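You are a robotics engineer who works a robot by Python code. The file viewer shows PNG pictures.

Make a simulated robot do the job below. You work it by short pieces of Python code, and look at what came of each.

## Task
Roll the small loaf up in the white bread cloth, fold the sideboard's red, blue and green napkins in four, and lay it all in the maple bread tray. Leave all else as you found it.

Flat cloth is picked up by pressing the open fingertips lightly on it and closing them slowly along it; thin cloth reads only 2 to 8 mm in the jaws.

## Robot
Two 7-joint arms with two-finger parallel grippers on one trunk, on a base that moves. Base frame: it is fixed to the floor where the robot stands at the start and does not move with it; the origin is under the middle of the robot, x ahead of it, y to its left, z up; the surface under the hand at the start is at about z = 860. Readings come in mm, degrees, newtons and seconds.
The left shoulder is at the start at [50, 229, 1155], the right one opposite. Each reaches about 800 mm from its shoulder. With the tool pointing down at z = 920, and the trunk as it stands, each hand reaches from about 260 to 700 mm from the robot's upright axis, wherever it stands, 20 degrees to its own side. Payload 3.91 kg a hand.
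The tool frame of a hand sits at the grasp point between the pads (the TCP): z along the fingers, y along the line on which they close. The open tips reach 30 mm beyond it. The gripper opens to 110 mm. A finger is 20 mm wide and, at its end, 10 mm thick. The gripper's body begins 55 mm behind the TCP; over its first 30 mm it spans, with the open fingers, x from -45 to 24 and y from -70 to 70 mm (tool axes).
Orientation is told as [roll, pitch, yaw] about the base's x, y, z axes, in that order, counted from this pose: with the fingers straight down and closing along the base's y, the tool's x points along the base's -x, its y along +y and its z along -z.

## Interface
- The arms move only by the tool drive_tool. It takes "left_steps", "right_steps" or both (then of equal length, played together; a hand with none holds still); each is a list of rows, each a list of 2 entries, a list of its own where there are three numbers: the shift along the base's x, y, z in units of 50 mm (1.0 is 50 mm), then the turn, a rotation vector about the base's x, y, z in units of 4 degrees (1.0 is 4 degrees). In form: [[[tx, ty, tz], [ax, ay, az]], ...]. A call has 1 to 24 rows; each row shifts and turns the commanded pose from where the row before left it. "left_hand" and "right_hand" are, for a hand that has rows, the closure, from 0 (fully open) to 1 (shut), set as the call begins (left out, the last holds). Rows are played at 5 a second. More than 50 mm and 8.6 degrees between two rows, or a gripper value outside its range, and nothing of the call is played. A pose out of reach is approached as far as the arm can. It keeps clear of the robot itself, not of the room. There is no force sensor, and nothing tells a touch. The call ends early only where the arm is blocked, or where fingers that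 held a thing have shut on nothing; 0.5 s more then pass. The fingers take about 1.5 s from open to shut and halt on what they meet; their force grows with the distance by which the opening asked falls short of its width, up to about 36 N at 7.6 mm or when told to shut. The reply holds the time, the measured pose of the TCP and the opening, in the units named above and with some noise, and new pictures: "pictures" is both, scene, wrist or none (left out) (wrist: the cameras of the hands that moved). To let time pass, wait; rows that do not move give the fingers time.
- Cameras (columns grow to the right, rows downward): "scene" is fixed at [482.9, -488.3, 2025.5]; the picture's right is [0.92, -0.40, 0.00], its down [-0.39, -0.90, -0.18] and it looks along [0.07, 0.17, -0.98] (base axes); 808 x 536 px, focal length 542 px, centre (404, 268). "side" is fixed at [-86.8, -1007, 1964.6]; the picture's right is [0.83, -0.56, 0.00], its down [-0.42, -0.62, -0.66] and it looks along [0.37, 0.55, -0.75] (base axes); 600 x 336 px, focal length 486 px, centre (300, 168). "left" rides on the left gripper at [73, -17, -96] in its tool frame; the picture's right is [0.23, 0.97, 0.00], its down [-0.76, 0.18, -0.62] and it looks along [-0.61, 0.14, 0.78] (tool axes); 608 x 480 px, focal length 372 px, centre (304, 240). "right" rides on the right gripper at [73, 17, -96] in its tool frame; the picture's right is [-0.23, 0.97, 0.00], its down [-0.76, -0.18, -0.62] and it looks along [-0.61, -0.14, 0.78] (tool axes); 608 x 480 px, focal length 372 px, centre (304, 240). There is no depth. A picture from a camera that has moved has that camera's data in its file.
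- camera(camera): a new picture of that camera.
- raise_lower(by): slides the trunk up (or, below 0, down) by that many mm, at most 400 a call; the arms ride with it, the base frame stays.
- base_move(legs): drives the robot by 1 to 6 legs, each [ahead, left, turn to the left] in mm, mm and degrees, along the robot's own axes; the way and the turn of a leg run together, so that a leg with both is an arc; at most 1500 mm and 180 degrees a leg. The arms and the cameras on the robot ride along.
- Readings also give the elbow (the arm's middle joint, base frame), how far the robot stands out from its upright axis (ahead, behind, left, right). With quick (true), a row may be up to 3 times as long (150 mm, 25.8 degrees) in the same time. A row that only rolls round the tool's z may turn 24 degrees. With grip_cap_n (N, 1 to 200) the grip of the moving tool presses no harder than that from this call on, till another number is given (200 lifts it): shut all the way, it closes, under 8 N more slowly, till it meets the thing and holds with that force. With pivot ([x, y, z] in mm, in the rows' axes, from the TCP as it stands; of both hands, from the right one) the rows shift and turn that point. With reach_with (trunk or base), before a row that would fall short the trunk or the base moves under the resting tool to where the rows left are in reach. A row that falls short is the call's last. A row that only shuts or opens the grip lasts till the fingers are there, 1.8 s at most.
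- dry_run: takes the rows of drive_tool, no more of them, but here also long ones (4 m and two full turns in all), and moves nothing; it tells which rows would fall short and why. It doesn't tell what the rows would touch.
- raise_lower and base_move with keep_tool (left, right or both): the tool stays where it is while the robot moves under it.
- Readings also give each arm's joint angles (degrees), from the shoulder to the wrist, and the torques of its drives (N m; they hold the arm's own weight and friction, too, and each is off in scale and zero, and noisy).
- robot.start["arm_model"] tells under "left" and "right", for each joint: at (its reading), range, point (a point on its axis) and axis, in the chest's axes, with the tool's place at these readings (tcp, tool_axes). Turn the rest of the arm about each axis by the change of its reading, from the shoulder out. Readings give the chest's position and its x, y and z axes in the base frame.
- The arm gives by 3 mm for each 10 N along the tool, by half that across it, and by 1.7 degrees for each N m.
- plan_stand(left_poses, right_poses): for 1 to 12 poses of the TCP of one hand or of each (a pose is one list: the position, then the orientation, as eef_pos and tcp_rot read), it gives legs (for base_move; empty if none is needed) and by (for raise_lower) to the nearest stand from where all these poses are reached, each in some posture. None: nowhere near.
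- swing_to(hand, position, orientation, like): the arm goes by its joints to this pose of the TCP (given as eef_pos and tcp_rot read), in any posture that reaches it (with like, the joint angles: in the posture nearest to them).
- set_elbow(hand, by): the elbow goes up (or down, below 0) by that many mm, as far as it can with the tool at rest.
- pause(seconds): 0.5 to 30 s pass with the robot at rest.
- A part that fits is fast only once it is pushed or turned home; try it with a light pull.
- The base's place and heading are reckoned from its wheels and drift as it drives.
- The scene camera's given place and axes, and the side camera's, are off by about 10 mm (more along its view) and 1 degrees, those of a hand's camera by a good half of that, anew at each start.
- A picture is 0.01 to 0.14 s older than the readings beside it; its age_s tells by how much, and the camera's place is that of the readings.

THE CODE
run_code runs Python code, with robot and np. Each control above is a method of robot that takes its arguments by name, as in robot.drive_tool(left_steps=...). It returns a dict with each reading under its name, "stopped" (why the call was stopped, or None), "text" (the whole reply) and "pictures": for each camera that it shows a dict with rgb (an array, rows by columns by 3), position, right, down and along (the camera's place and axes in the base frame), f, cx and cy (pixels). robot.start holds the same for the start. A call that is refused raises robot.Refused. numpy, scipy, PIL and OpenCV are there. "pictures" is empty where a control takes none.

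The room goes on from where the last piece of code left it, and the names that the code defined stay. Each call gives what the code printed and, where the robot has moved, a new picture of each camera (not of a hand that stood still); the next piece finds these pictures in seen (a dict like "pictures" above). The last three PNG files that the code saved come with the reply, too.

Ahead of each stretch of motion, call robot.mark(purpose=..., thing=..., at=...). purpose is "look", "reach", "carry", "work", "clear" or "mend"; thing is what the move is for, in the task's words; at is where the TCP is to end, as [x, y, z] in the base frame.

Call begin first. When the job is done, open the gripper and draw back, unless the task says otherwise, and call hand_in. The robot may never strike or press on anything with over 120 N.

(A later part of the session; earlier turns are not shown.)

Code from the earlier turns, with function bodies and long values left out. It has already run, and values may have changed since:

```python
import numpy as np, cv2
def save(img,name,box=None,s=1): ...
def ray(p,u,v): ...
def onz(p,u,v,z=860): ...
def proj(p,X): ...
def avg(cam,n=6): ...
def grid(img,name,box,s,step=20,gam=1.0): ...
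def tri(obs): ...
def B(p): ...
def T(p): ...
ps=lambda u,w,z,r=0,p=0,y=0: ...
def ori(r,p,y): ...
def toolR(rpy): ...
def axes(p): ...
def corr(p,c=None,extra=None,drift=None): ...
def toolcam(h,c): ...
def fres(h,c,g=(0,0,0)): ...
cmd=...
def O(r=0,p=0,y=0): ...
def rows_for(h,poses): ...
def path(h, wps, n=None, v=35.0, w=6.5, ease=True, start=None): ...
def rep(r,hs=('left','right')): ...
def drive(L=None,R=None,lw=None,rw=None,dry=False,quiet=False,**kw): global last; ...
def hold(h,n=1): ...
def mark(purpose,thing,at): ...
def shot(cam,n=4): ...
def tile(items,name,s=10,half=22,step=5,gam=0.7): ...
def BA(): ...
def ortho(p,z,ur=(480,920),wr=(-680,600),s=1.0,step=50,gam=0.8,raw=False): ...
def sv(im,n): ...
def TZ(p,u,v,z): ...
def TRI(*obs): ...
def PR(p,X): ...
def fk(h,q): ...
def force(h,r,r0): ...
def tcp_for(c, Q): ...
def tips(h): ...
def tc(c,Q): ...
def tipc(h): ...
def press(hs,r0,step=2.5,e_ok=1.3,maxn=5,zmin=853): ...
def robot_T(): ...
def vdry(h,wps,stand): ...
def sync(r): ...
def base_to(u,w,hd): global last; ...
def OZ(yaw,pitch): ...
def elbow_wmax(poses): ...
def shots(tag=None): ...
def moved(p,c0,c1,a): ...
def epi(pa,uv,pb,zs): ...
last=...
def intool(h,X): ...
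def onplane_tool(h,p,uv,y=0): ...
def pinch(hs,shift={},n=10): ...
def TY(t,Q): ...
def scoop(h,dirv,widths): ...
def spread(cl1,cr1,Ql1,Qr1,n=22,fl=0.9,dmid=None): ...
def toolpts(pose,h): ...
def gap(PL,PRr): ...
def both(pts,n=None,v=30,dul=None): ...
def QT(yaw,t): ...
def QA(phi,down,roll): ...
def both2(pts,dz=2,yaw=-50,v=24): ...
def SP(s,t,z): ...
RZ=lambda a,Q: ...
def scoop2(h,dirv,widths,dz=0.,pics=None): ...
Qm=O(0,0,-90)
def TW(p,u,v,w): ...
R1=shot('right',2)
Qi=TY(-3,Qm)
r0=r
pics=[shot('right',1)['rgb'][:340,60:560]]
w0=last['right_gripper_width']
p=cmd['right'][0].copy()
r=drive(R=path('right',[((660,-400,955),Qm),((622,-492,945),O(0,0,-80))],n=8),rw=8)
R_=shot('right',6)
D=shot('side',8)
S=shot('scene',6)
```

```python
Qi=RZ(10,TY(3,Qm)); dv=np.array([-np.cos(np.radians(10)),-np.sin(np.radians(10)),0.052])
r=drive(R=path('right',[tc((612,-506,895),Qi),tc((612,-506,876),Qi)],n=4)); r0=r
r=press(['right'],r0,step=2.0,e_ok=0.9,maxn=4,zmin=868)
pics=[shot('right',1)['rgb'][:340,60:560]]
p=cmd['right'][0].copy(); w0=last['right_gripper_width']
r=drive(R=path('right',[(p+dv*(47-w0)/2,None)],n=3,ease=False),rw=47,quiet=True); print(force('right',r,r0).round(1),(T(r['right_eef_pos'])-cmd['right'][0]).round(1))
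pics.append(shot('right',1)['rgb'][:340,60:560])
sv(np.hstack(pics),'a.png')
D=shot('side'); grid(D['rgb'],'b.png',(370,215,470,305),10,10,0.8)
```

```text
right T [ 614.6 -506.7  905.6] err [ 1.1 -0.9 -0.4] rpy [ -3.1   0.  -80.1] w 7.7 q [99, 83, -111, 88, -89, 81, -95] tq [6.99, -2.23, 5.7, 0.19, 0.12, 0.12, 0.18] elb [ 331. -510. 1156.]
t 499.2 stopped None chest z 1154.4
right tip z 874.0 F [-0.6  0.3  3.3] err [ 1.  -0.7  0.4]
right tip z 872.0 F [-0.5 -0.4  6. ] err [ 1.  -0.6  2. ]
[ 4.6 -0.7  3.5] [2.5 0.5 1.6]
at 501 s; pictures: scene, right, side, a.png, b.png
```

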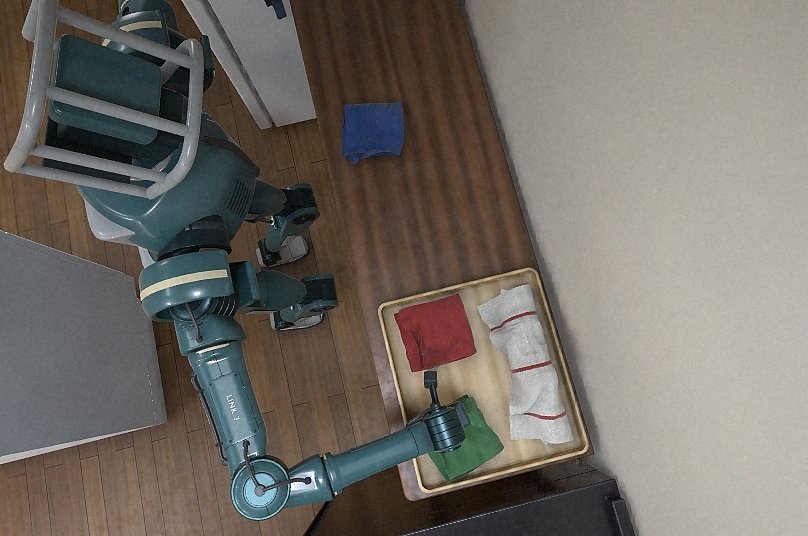

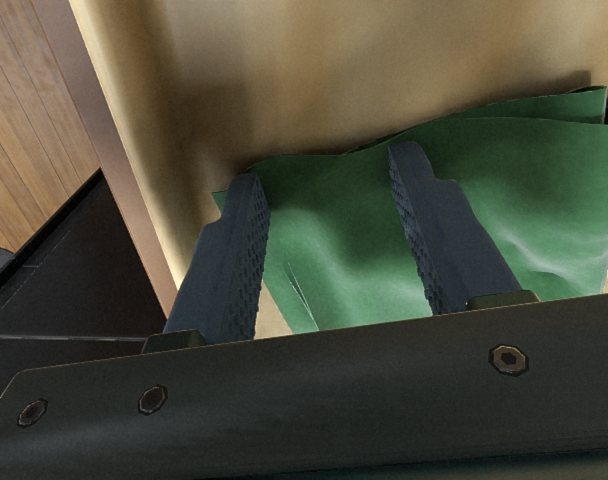

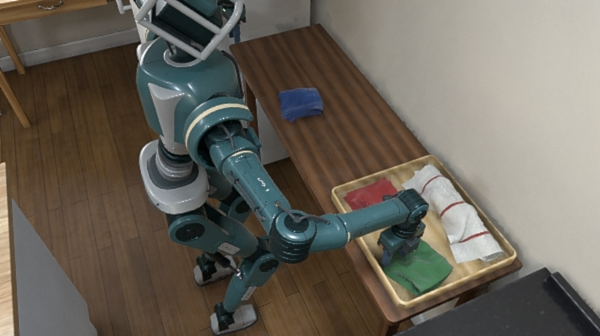

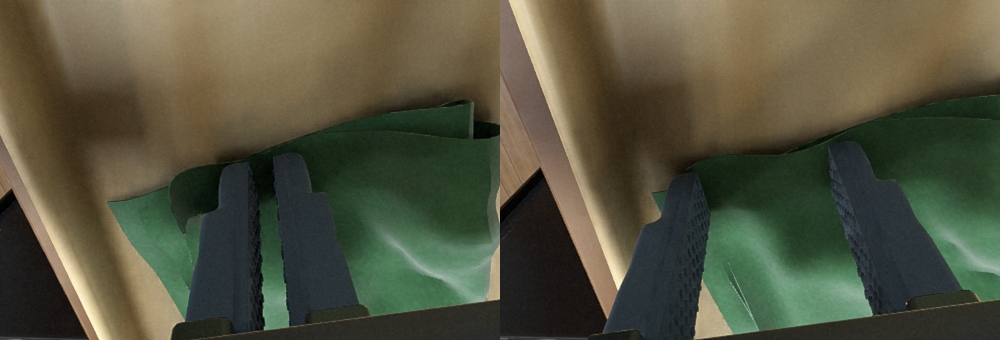

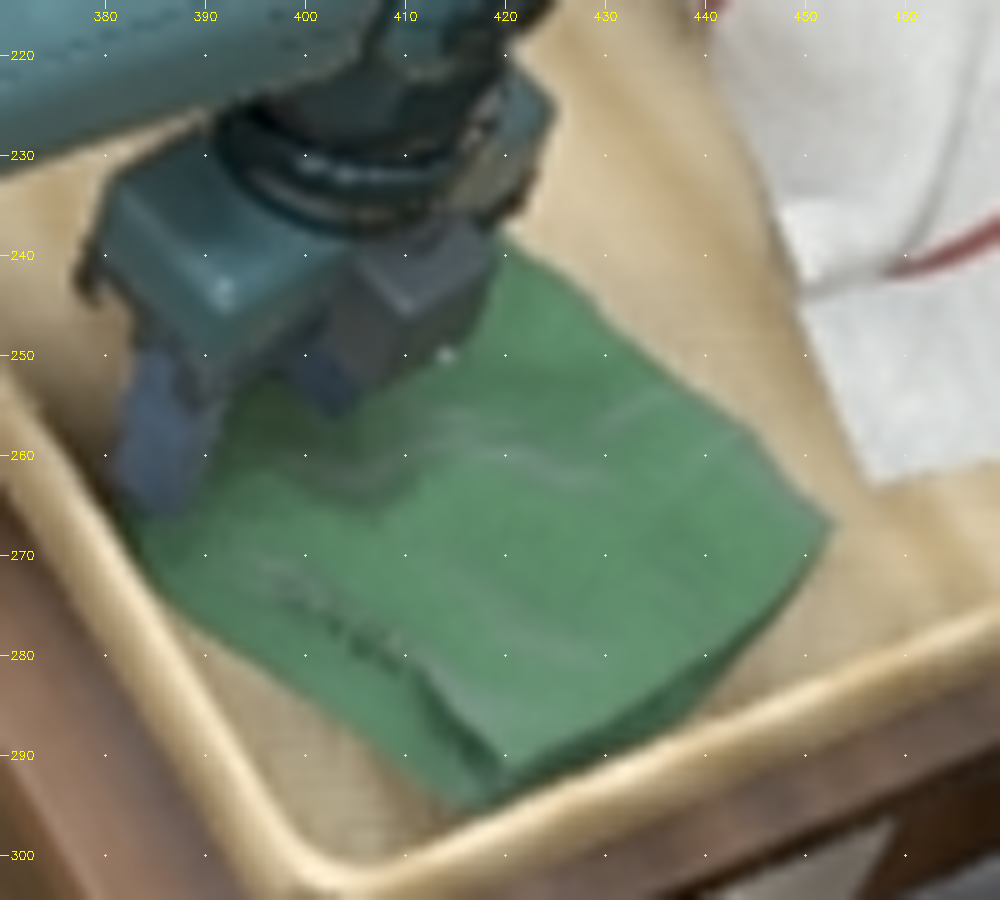

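```python
p=cmd['right'][0].copy()
mark('reach','blue napkin',(634,186,895))
Qb=RZ(-12,O(-1.6,0,0))
P0=path('right',[(p+[0,0,22],None)],n=2)
P=path('right',[((605,-450,975),O(0,0,-76)),((640,-150,1000),O(0,0,-42)),((636,120,985),O(-1,0,-16)),((634,186,950),Qb)],v=43,w=7.5,start=P0[-1])
P=P0+P
print(len(P),drive(R=P,dry=True), min(gap([tuple(cmd['left'])]*len(P),P)))
r=drive(R=P,rw=None)
R_=shot('right'); S=shot('scene',8); D=shot('side',8)
sv(ortho(R_,866,(540,740),(50,270),4.5,20,0.7),'a.png')
sv(ortho(S,876,(520,780),(-660,-240),2.6,20,0.8),'c.png')
grid(D['rgb'],'b.png',(330,160,470,305),7,10,0.8)
```

```text
24 every row is in reach 96
right T [635.2 185.5 949.5] err [ 1.2 -0.5 -0.5] rpy [ -1.6   0.  -11.9] w 46.6 q [96, -16, -100, 65, -80, 83, -88] tq [11.78, 0.98, 4.83, 0.01, 0.01, -0.08, 0.24] elb [ 565.  -98. 1179.]
t 506.5 stopped None chest z 1154.7
at 506 s; pictures: scene, right, side, a.png, c.png, b.png
```

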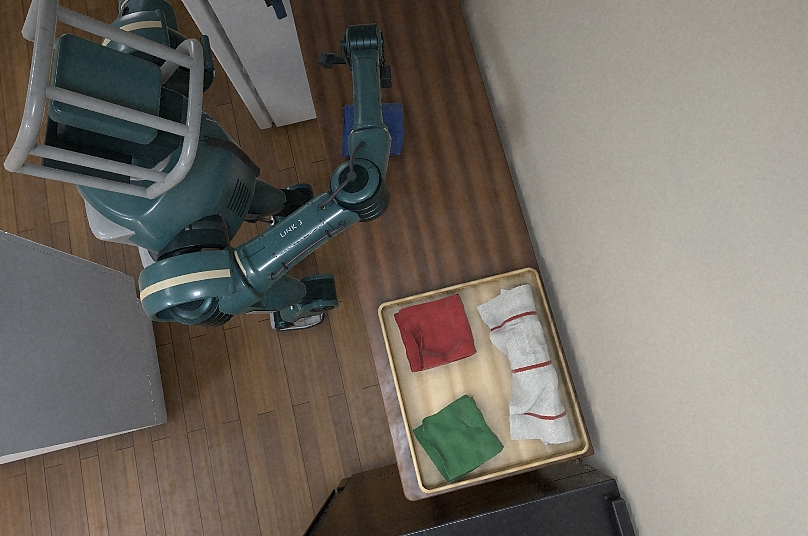

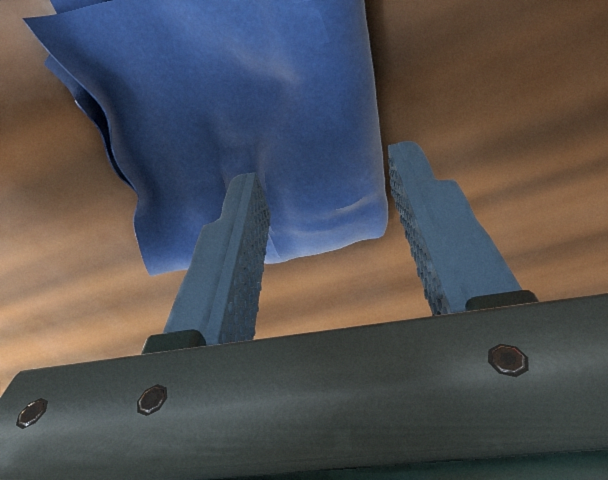

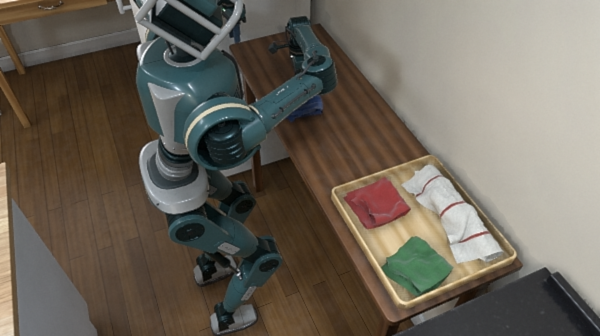

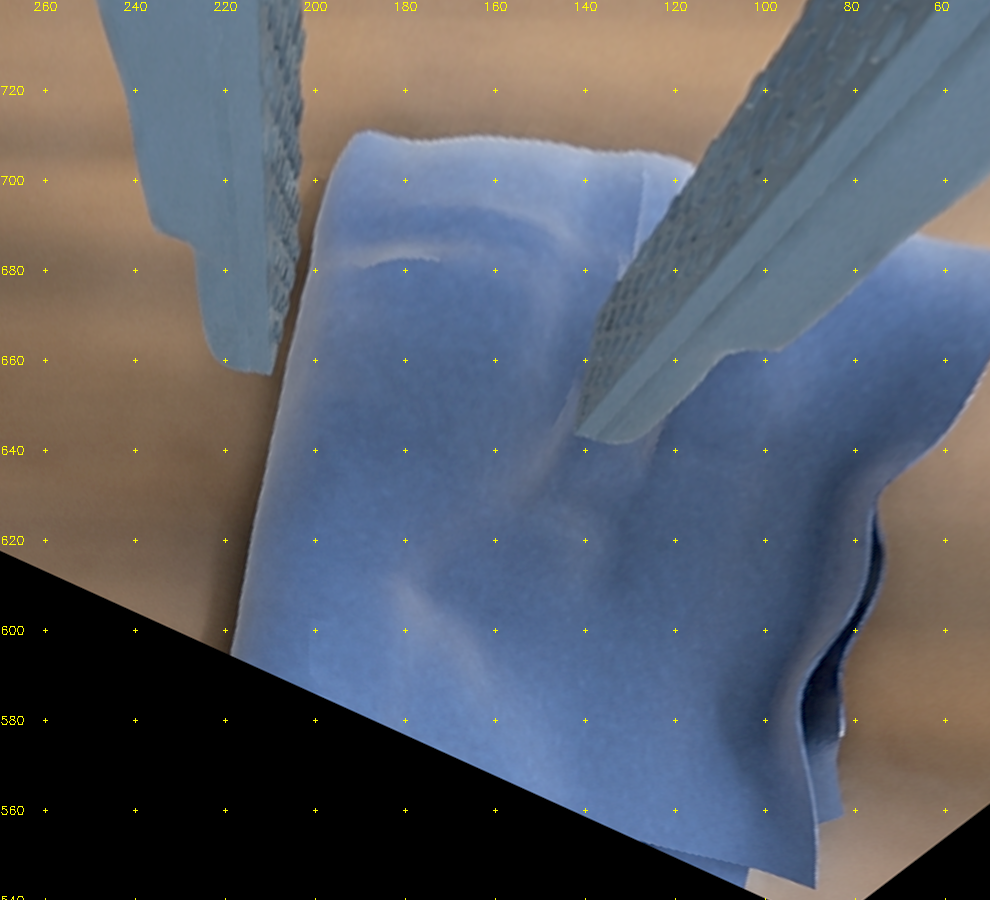

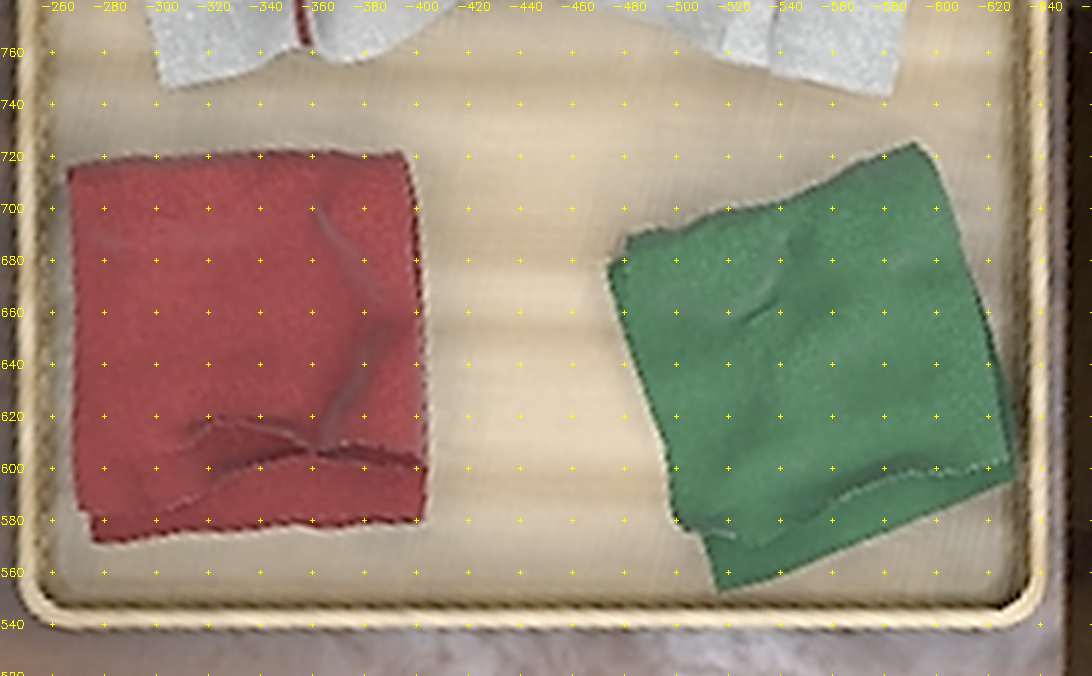

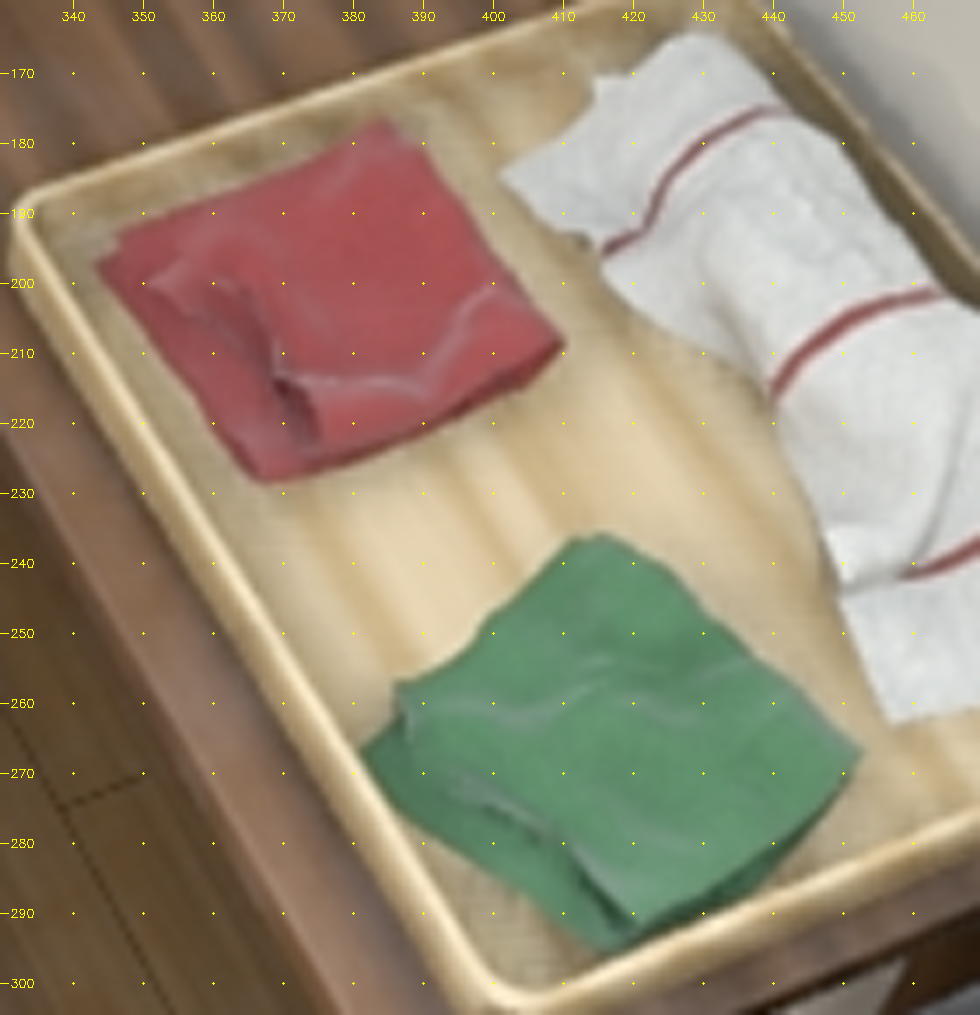

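```python
Qb=RZ(-11.3,O(-1.7,0,0))
r=drive(R=path('right',[((633.5,190.5,915),Qb),((633.5,190.5,900),None)],n=4),rw=58); r0=r
r=press(['right'],r0,step=2.5,maxn=5)
R_=shot('right')
grid(R_['rgb'],'a.png',(60,0,560,340),2.2,40,0.8)
```

```text
right T [635.  190.2 899.7] err [ 1.5 -0.3 -0.3] rpy [ -1.6   0.  -11.4] w 57.6 q [90, -18, -104, 62, -83, 79, -89] tq [11.57, -0.06, 4.64, -0.17, 0.02, -0.04, 0.22] elb [ 563.  -89. 1151.]
t 507.6 stopped None chest z 1154.7
right tip z 867.5 F [-0.2 -0.7  0.5] err [ 1.2 -0.5 -0.2]
right tip z 865.0 F [ 0.2 -0.   1.7] err [ 1.2 -0.6  0.5]
right tip z 862.5 F [-0.2 -0.9  6.7] err [ 1.1 -0.5  2.6]
at 509 s; pictures: scene, right, side, a.png
```

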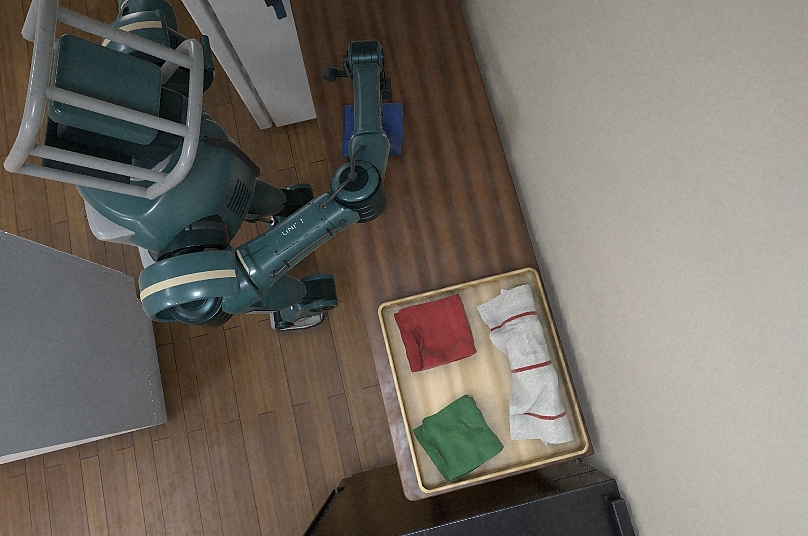

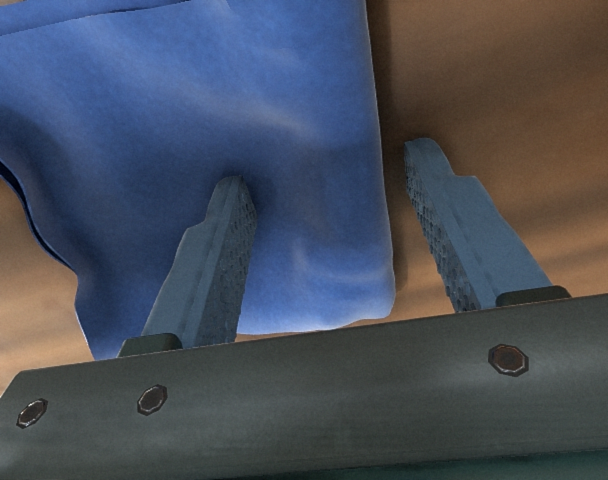

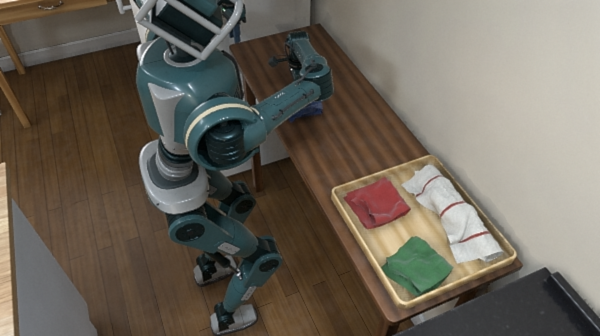

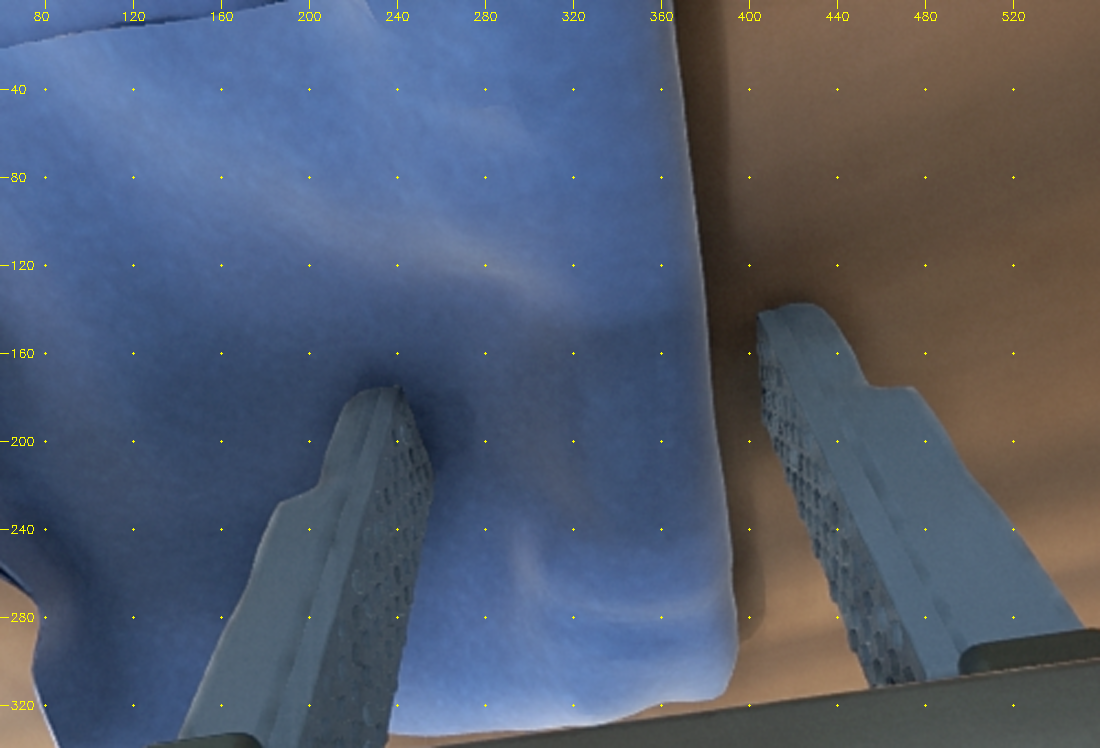

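```python
pics=[]
dv=(-np.sin(np.radians(11.3)),-np.cos(np.radians(11.3)),0)
r=scoop2('right',dv,[46,34,22],dz=0.5,pics=pics)
sv(np.hstack(pics),'a.png')
```

```text
46 45.6 [0.3 0.8 2.2] [0.7 1.4 4.8] None
34 33.6 [0.9 0.8 2.3] [1.7 3.6 4.1] None
22 21.1 [ 0.9 -1.1  2.8] [-0.5 -2.1  5.7] None
at 512 s; pictures: scene, right, side, a.png
```

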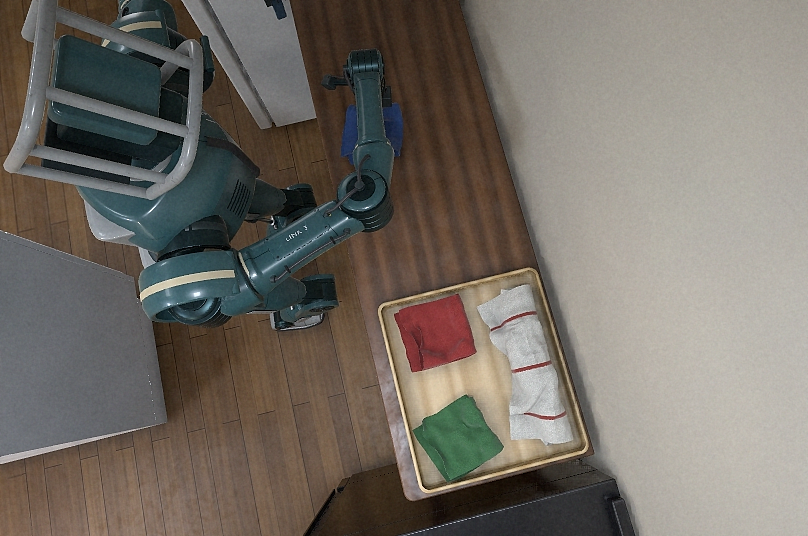

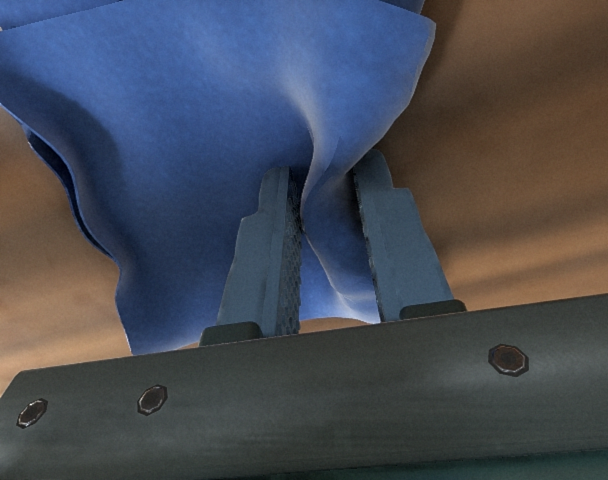

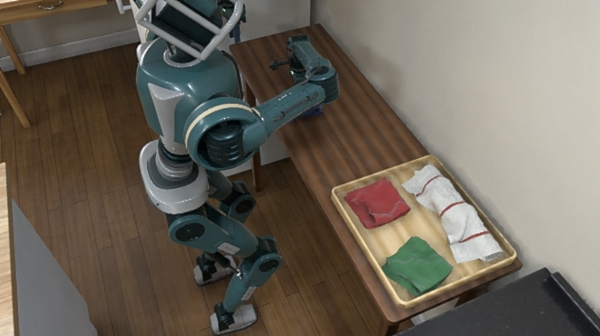

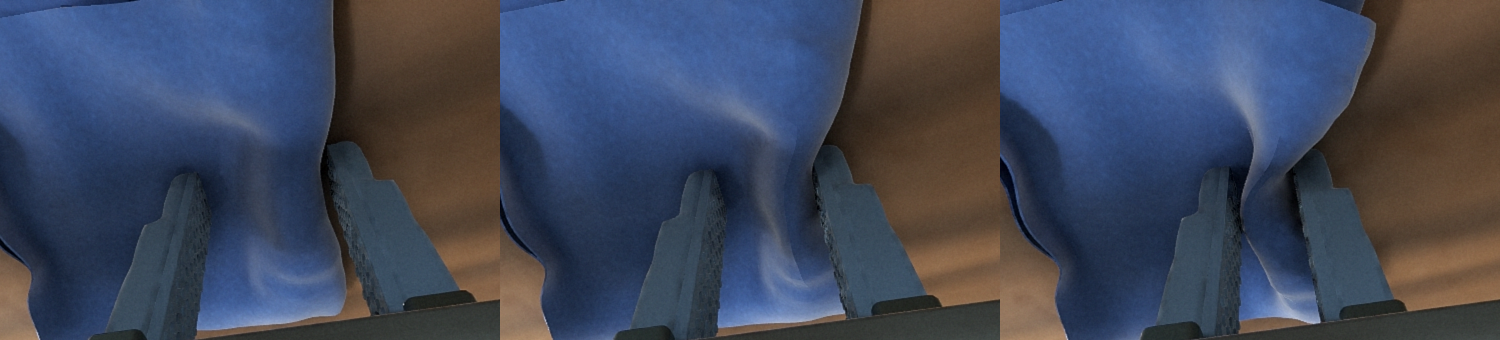

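```python
pics=[]
r=scoop2('right',dv,[13,0],dz=0.7,pics=pics)
rep(r,['right'])
if 3<r['right_gripper_width']<12:
    mark('carry','blue napkin',(705,-448,906))
    p=cmd['right'][0].copy()
    r=drive(R=path('right',[((p[0],p[1]-2,915),None),((p[0]-2,p[1]-12,960),O(0,0,-11.3))],n=7))
    pics.append(shot('right',1)['rgb'][:340,60:560])
sv(np.hstack(pics),'a.png')
```

```text
13 12.0 [1.1 1.  2.2] [1.2 2.6 2.8] None
0 2.9 [0.5 0.8 2.2] [0.8 3.5 2.1] None
right T [628.8 165.5 895.9] err [0.5 0.8 2.2] rpy [ -1.4  -0.2 -11.4] w 2.9 q [91, -13, -105, 70, -84, 78, -86] tq [10.5, 1.18, 3.35, 0.27, 0.06, 0.35, 0.19] elb [ 572. -116. 1155.]
t 512.9 stopped None chest z 1154.7
at 513 s; pictures: scene, right, side, a.png
```

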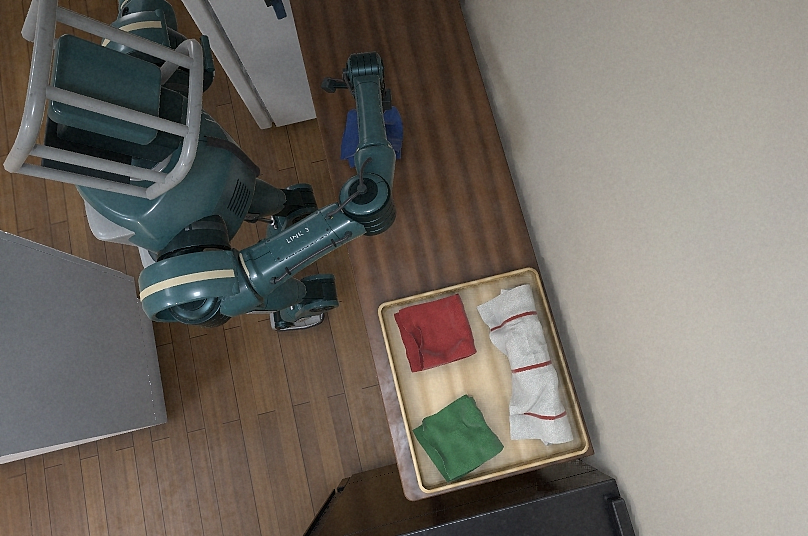

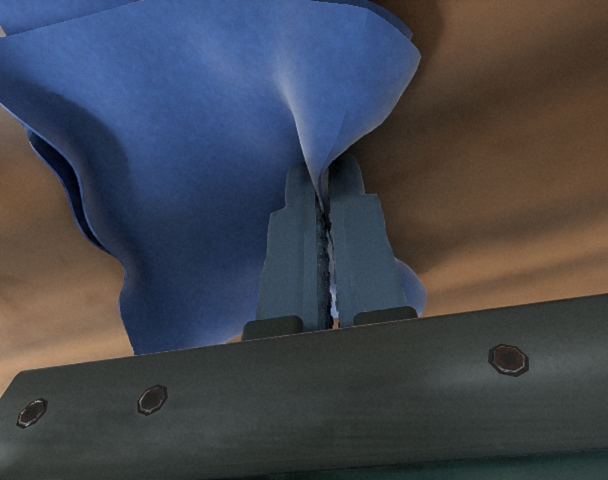

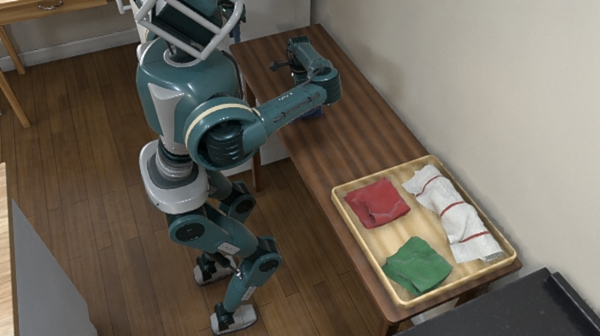

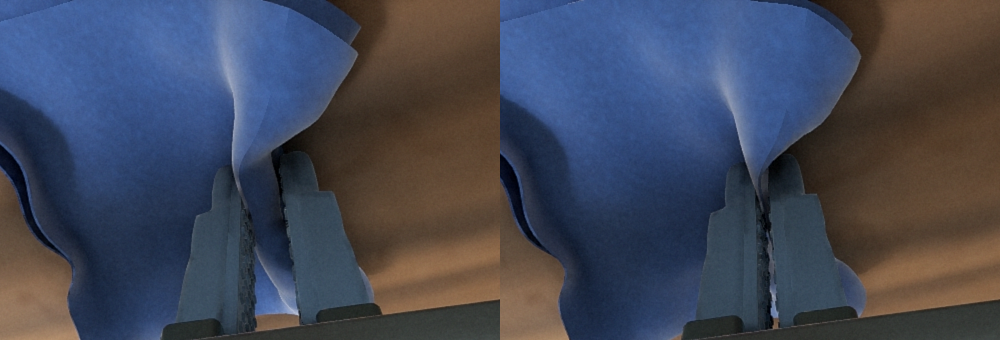

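```python
mark('carry','blue napkin',(705,-448,906))
p=cmd['right'][0].copy()
r=drive(R=path('right',[((p[0],p[1]-2,915),None),((p[0]-2,p[1]-12,960),O(0,0,-11.3))],n=7))
R_=shot('right',2); Lc=shot('left',1)
grid(R_['rgb'],'a.png',(60,0,560,340),2.2,40,0.8)
sv(Lc['rgb'],'b.png')
```

```text
right T [627.3 151.7 959.6] err [ 0.9 -0.9 -0.4] rpy [  0.    0.  -11.2] w 2.9 q [97, -8, -99, 77, -81, 82, -85] tq [11.54, 0.73, 5.46, -0.65, 0.1, 0.07, 0.14] elb [ 577. -142. 1190.]
t 514.8 stopped None chest z 1154.7
at 515 s; pictures: scene, right, side, a.png, b.png
```

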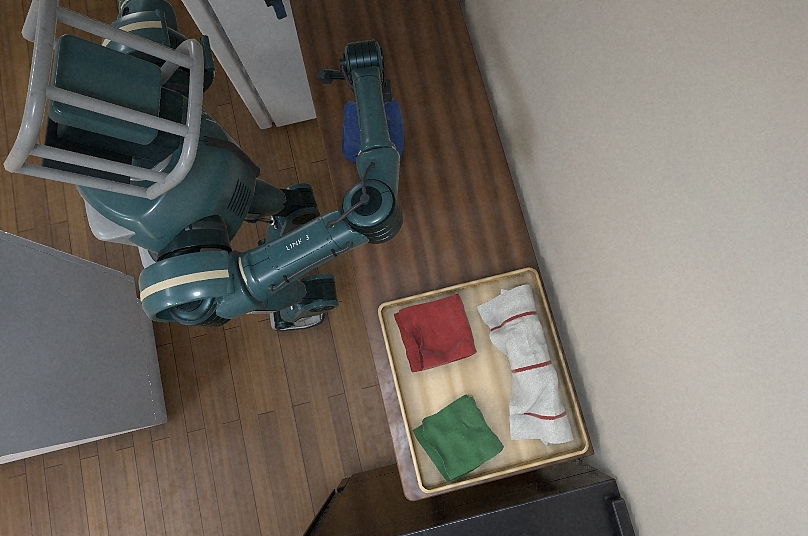

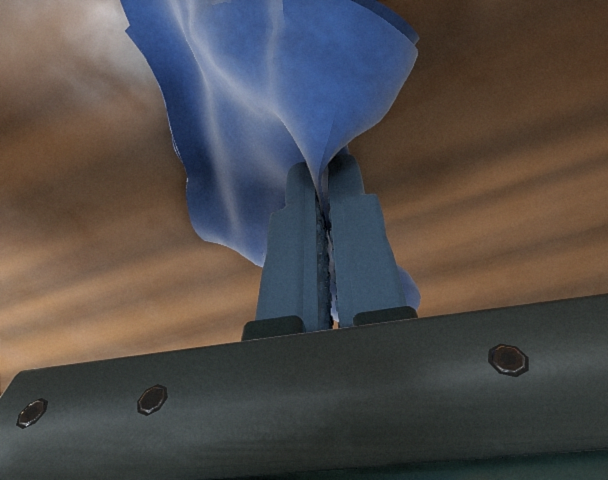

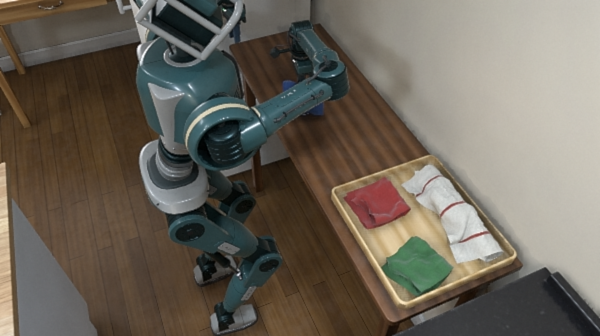

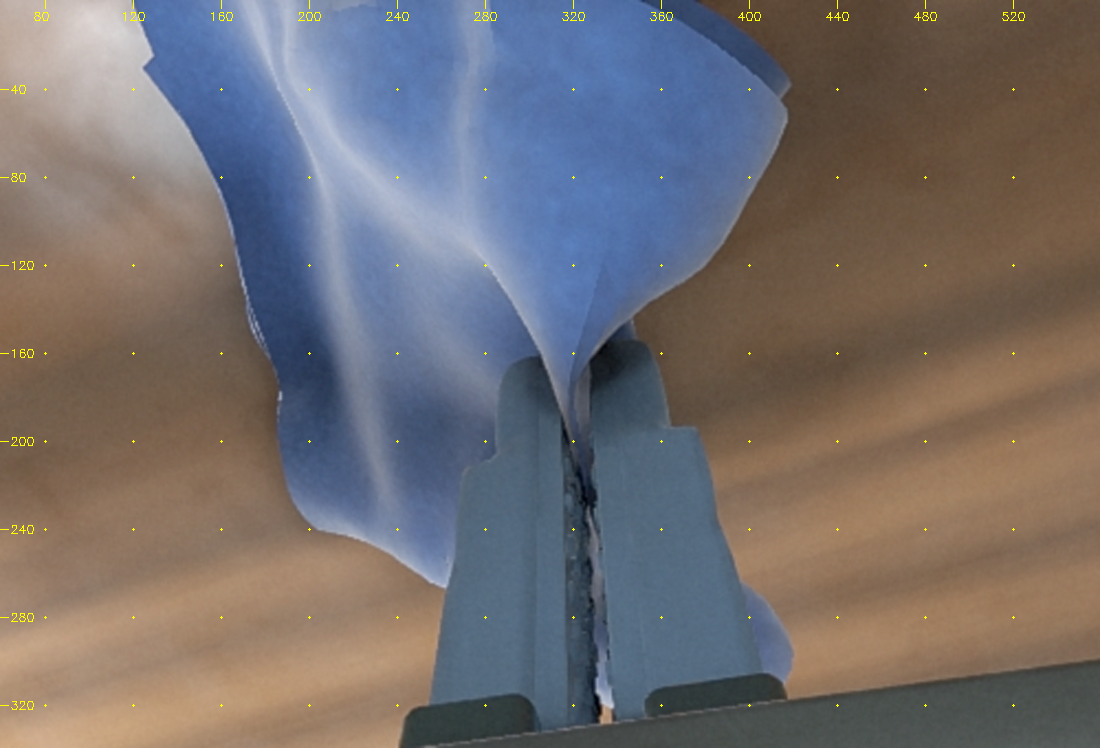

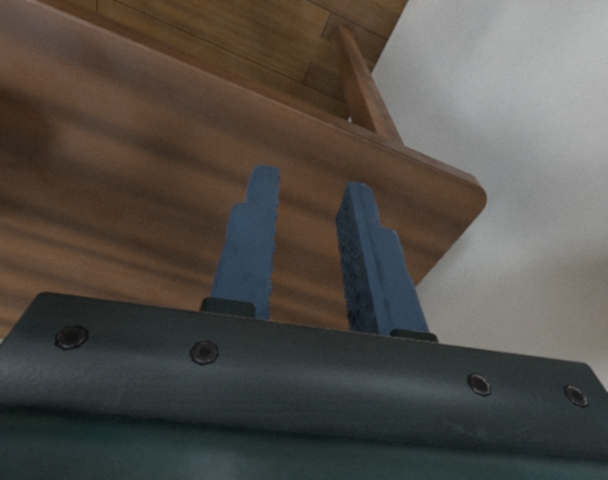

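```python
P=path('right',[((622,125,1025),O(0,0,-12)),((630,-30,1055),O(0,0,-32)),((615,-300,1058),O(0,0,-72)),tc((592,-448,1005),TY(6,Qm))],v=34,w=6.5,n=24)
print(len(P),drive(R=P,dry=True))
r=drive(R=P)
R_=shot('right',1); D=shot('side',2); S=shot('scene',1)
grid(D['rgb'],'a.png',(320,140,480,300),6,20,0.8)
grid(S['rgb'],'b.png',(370,310,530,470),6,20,0.7)
```

```text
24 every row is in reach
right T [ 595.5 -448.  1034.3] err [ 0.4  0.  -0.5] rpy [ -6.2  -0.1 -90. ] w 2.9 q [110, 83, -100, 99, -84, 106, -74] tq [6.06, -3.26, 5.59, 0.6, 0.02, 0.05, 0.28] elb [ 327. -510. 1170.]
t 520.1 stopped None chest z 1154.4
at 520 s; pictures: scene, right, side, a.png, b.png
```

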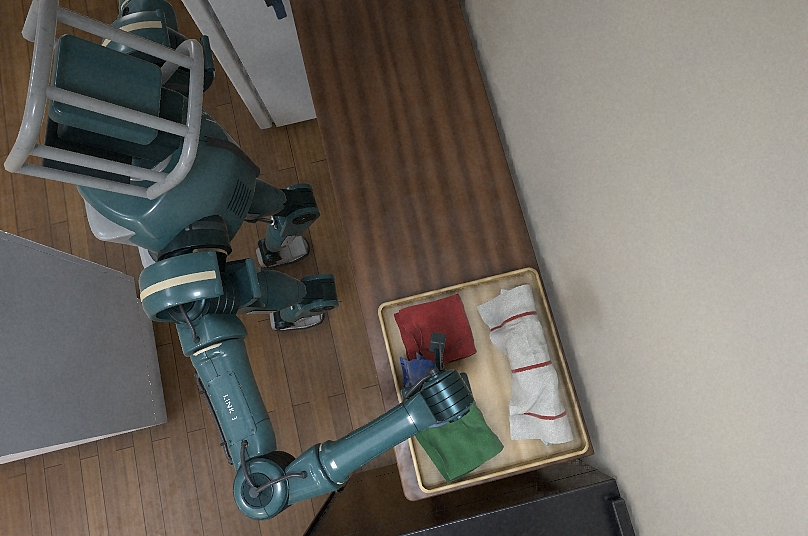

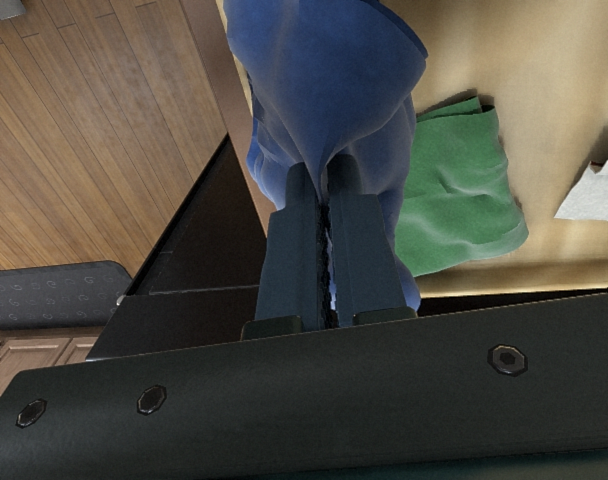

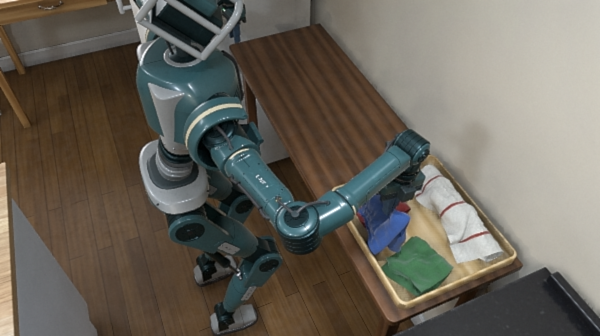

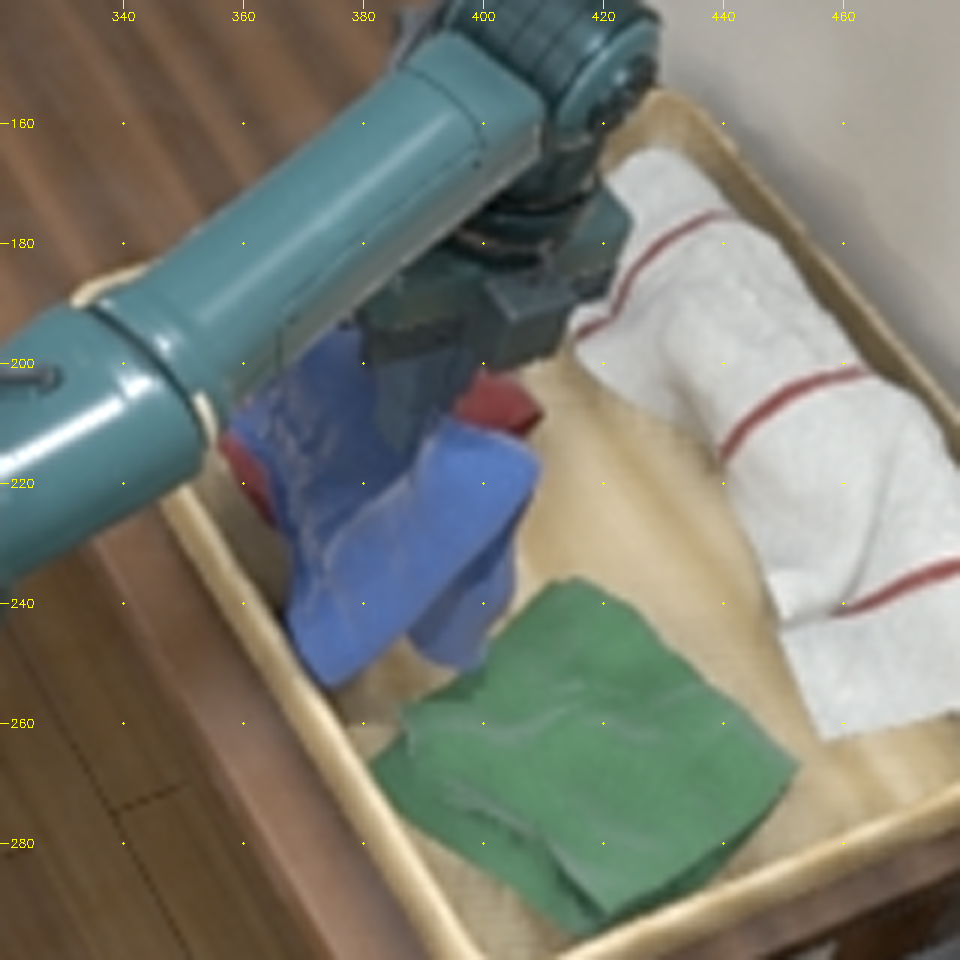

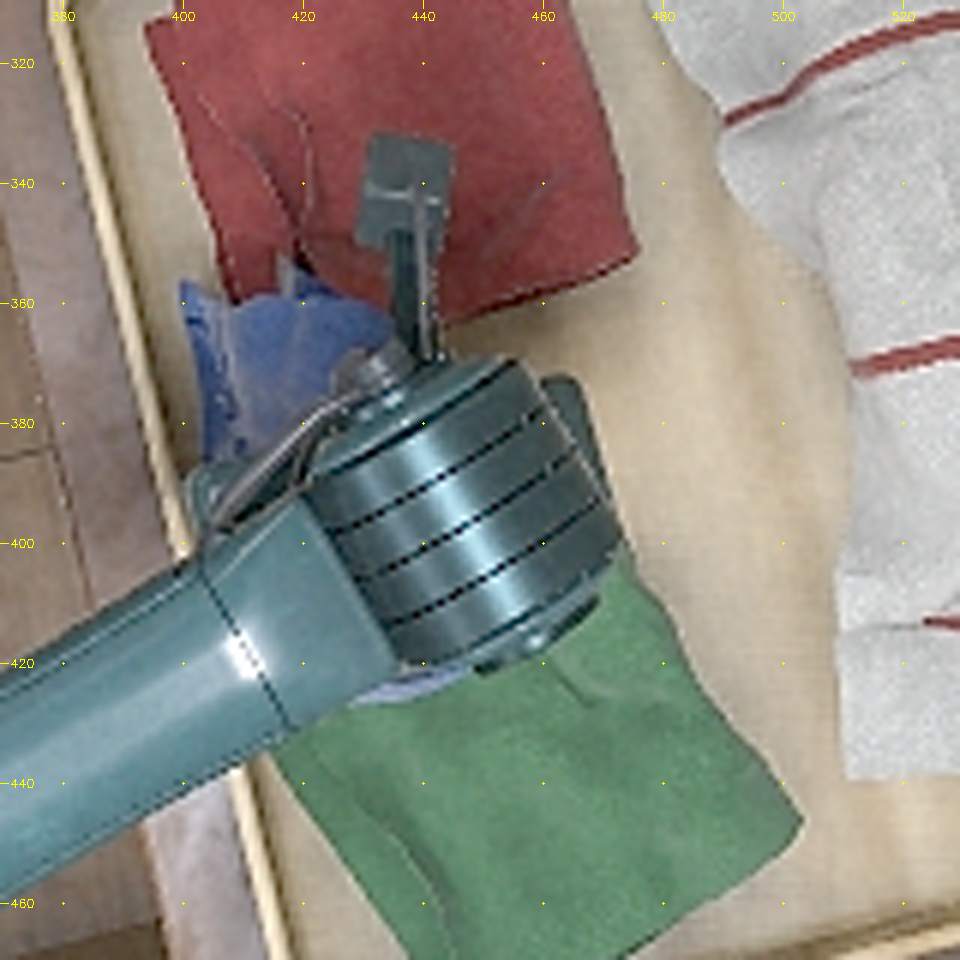

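```python
P=path('right',[tc((588,-448,991),TY(18,Qm)),tc((624,-448,972),TY(20,Qm)),tc((664,-448,941),TY(15,Qm)),tc((694,-448,908),TY(7,Qm)),tc((705,-448,888),Qm)],v=14,w=5)
t=drive(R=P,dry=True); print(len(P),t)
if t.startswith('every'):
    r=drive(R=P); r0=r
    R_=shot('right'); D=shot('side'); S=shot('scene')
    grid(D['rgb'],'a.png',(330,150,490,310),6,20,0.8)
    sv(ortho(R_,880,(540,800),(-570,-330),3.8,20,0.7),'b.png')
```

```text
17 every row is in reach
right T [ 705.5 -448.1  917.9] err [ 0.5 -0.1 -0.1] rpy [  0.    0.2 -90. ] w 2.9 q [97, 67, -109, 78, -84, 79, -80] tq [9.94, -1.67, 5.54, -0.3, 0.15, 0.05, 0.2] elb [ 412. -483. 1165.]
t 524.6 stopped None chest z 1154.0
at 525 s; pictures: scene, right, side, a.png, b.png
```

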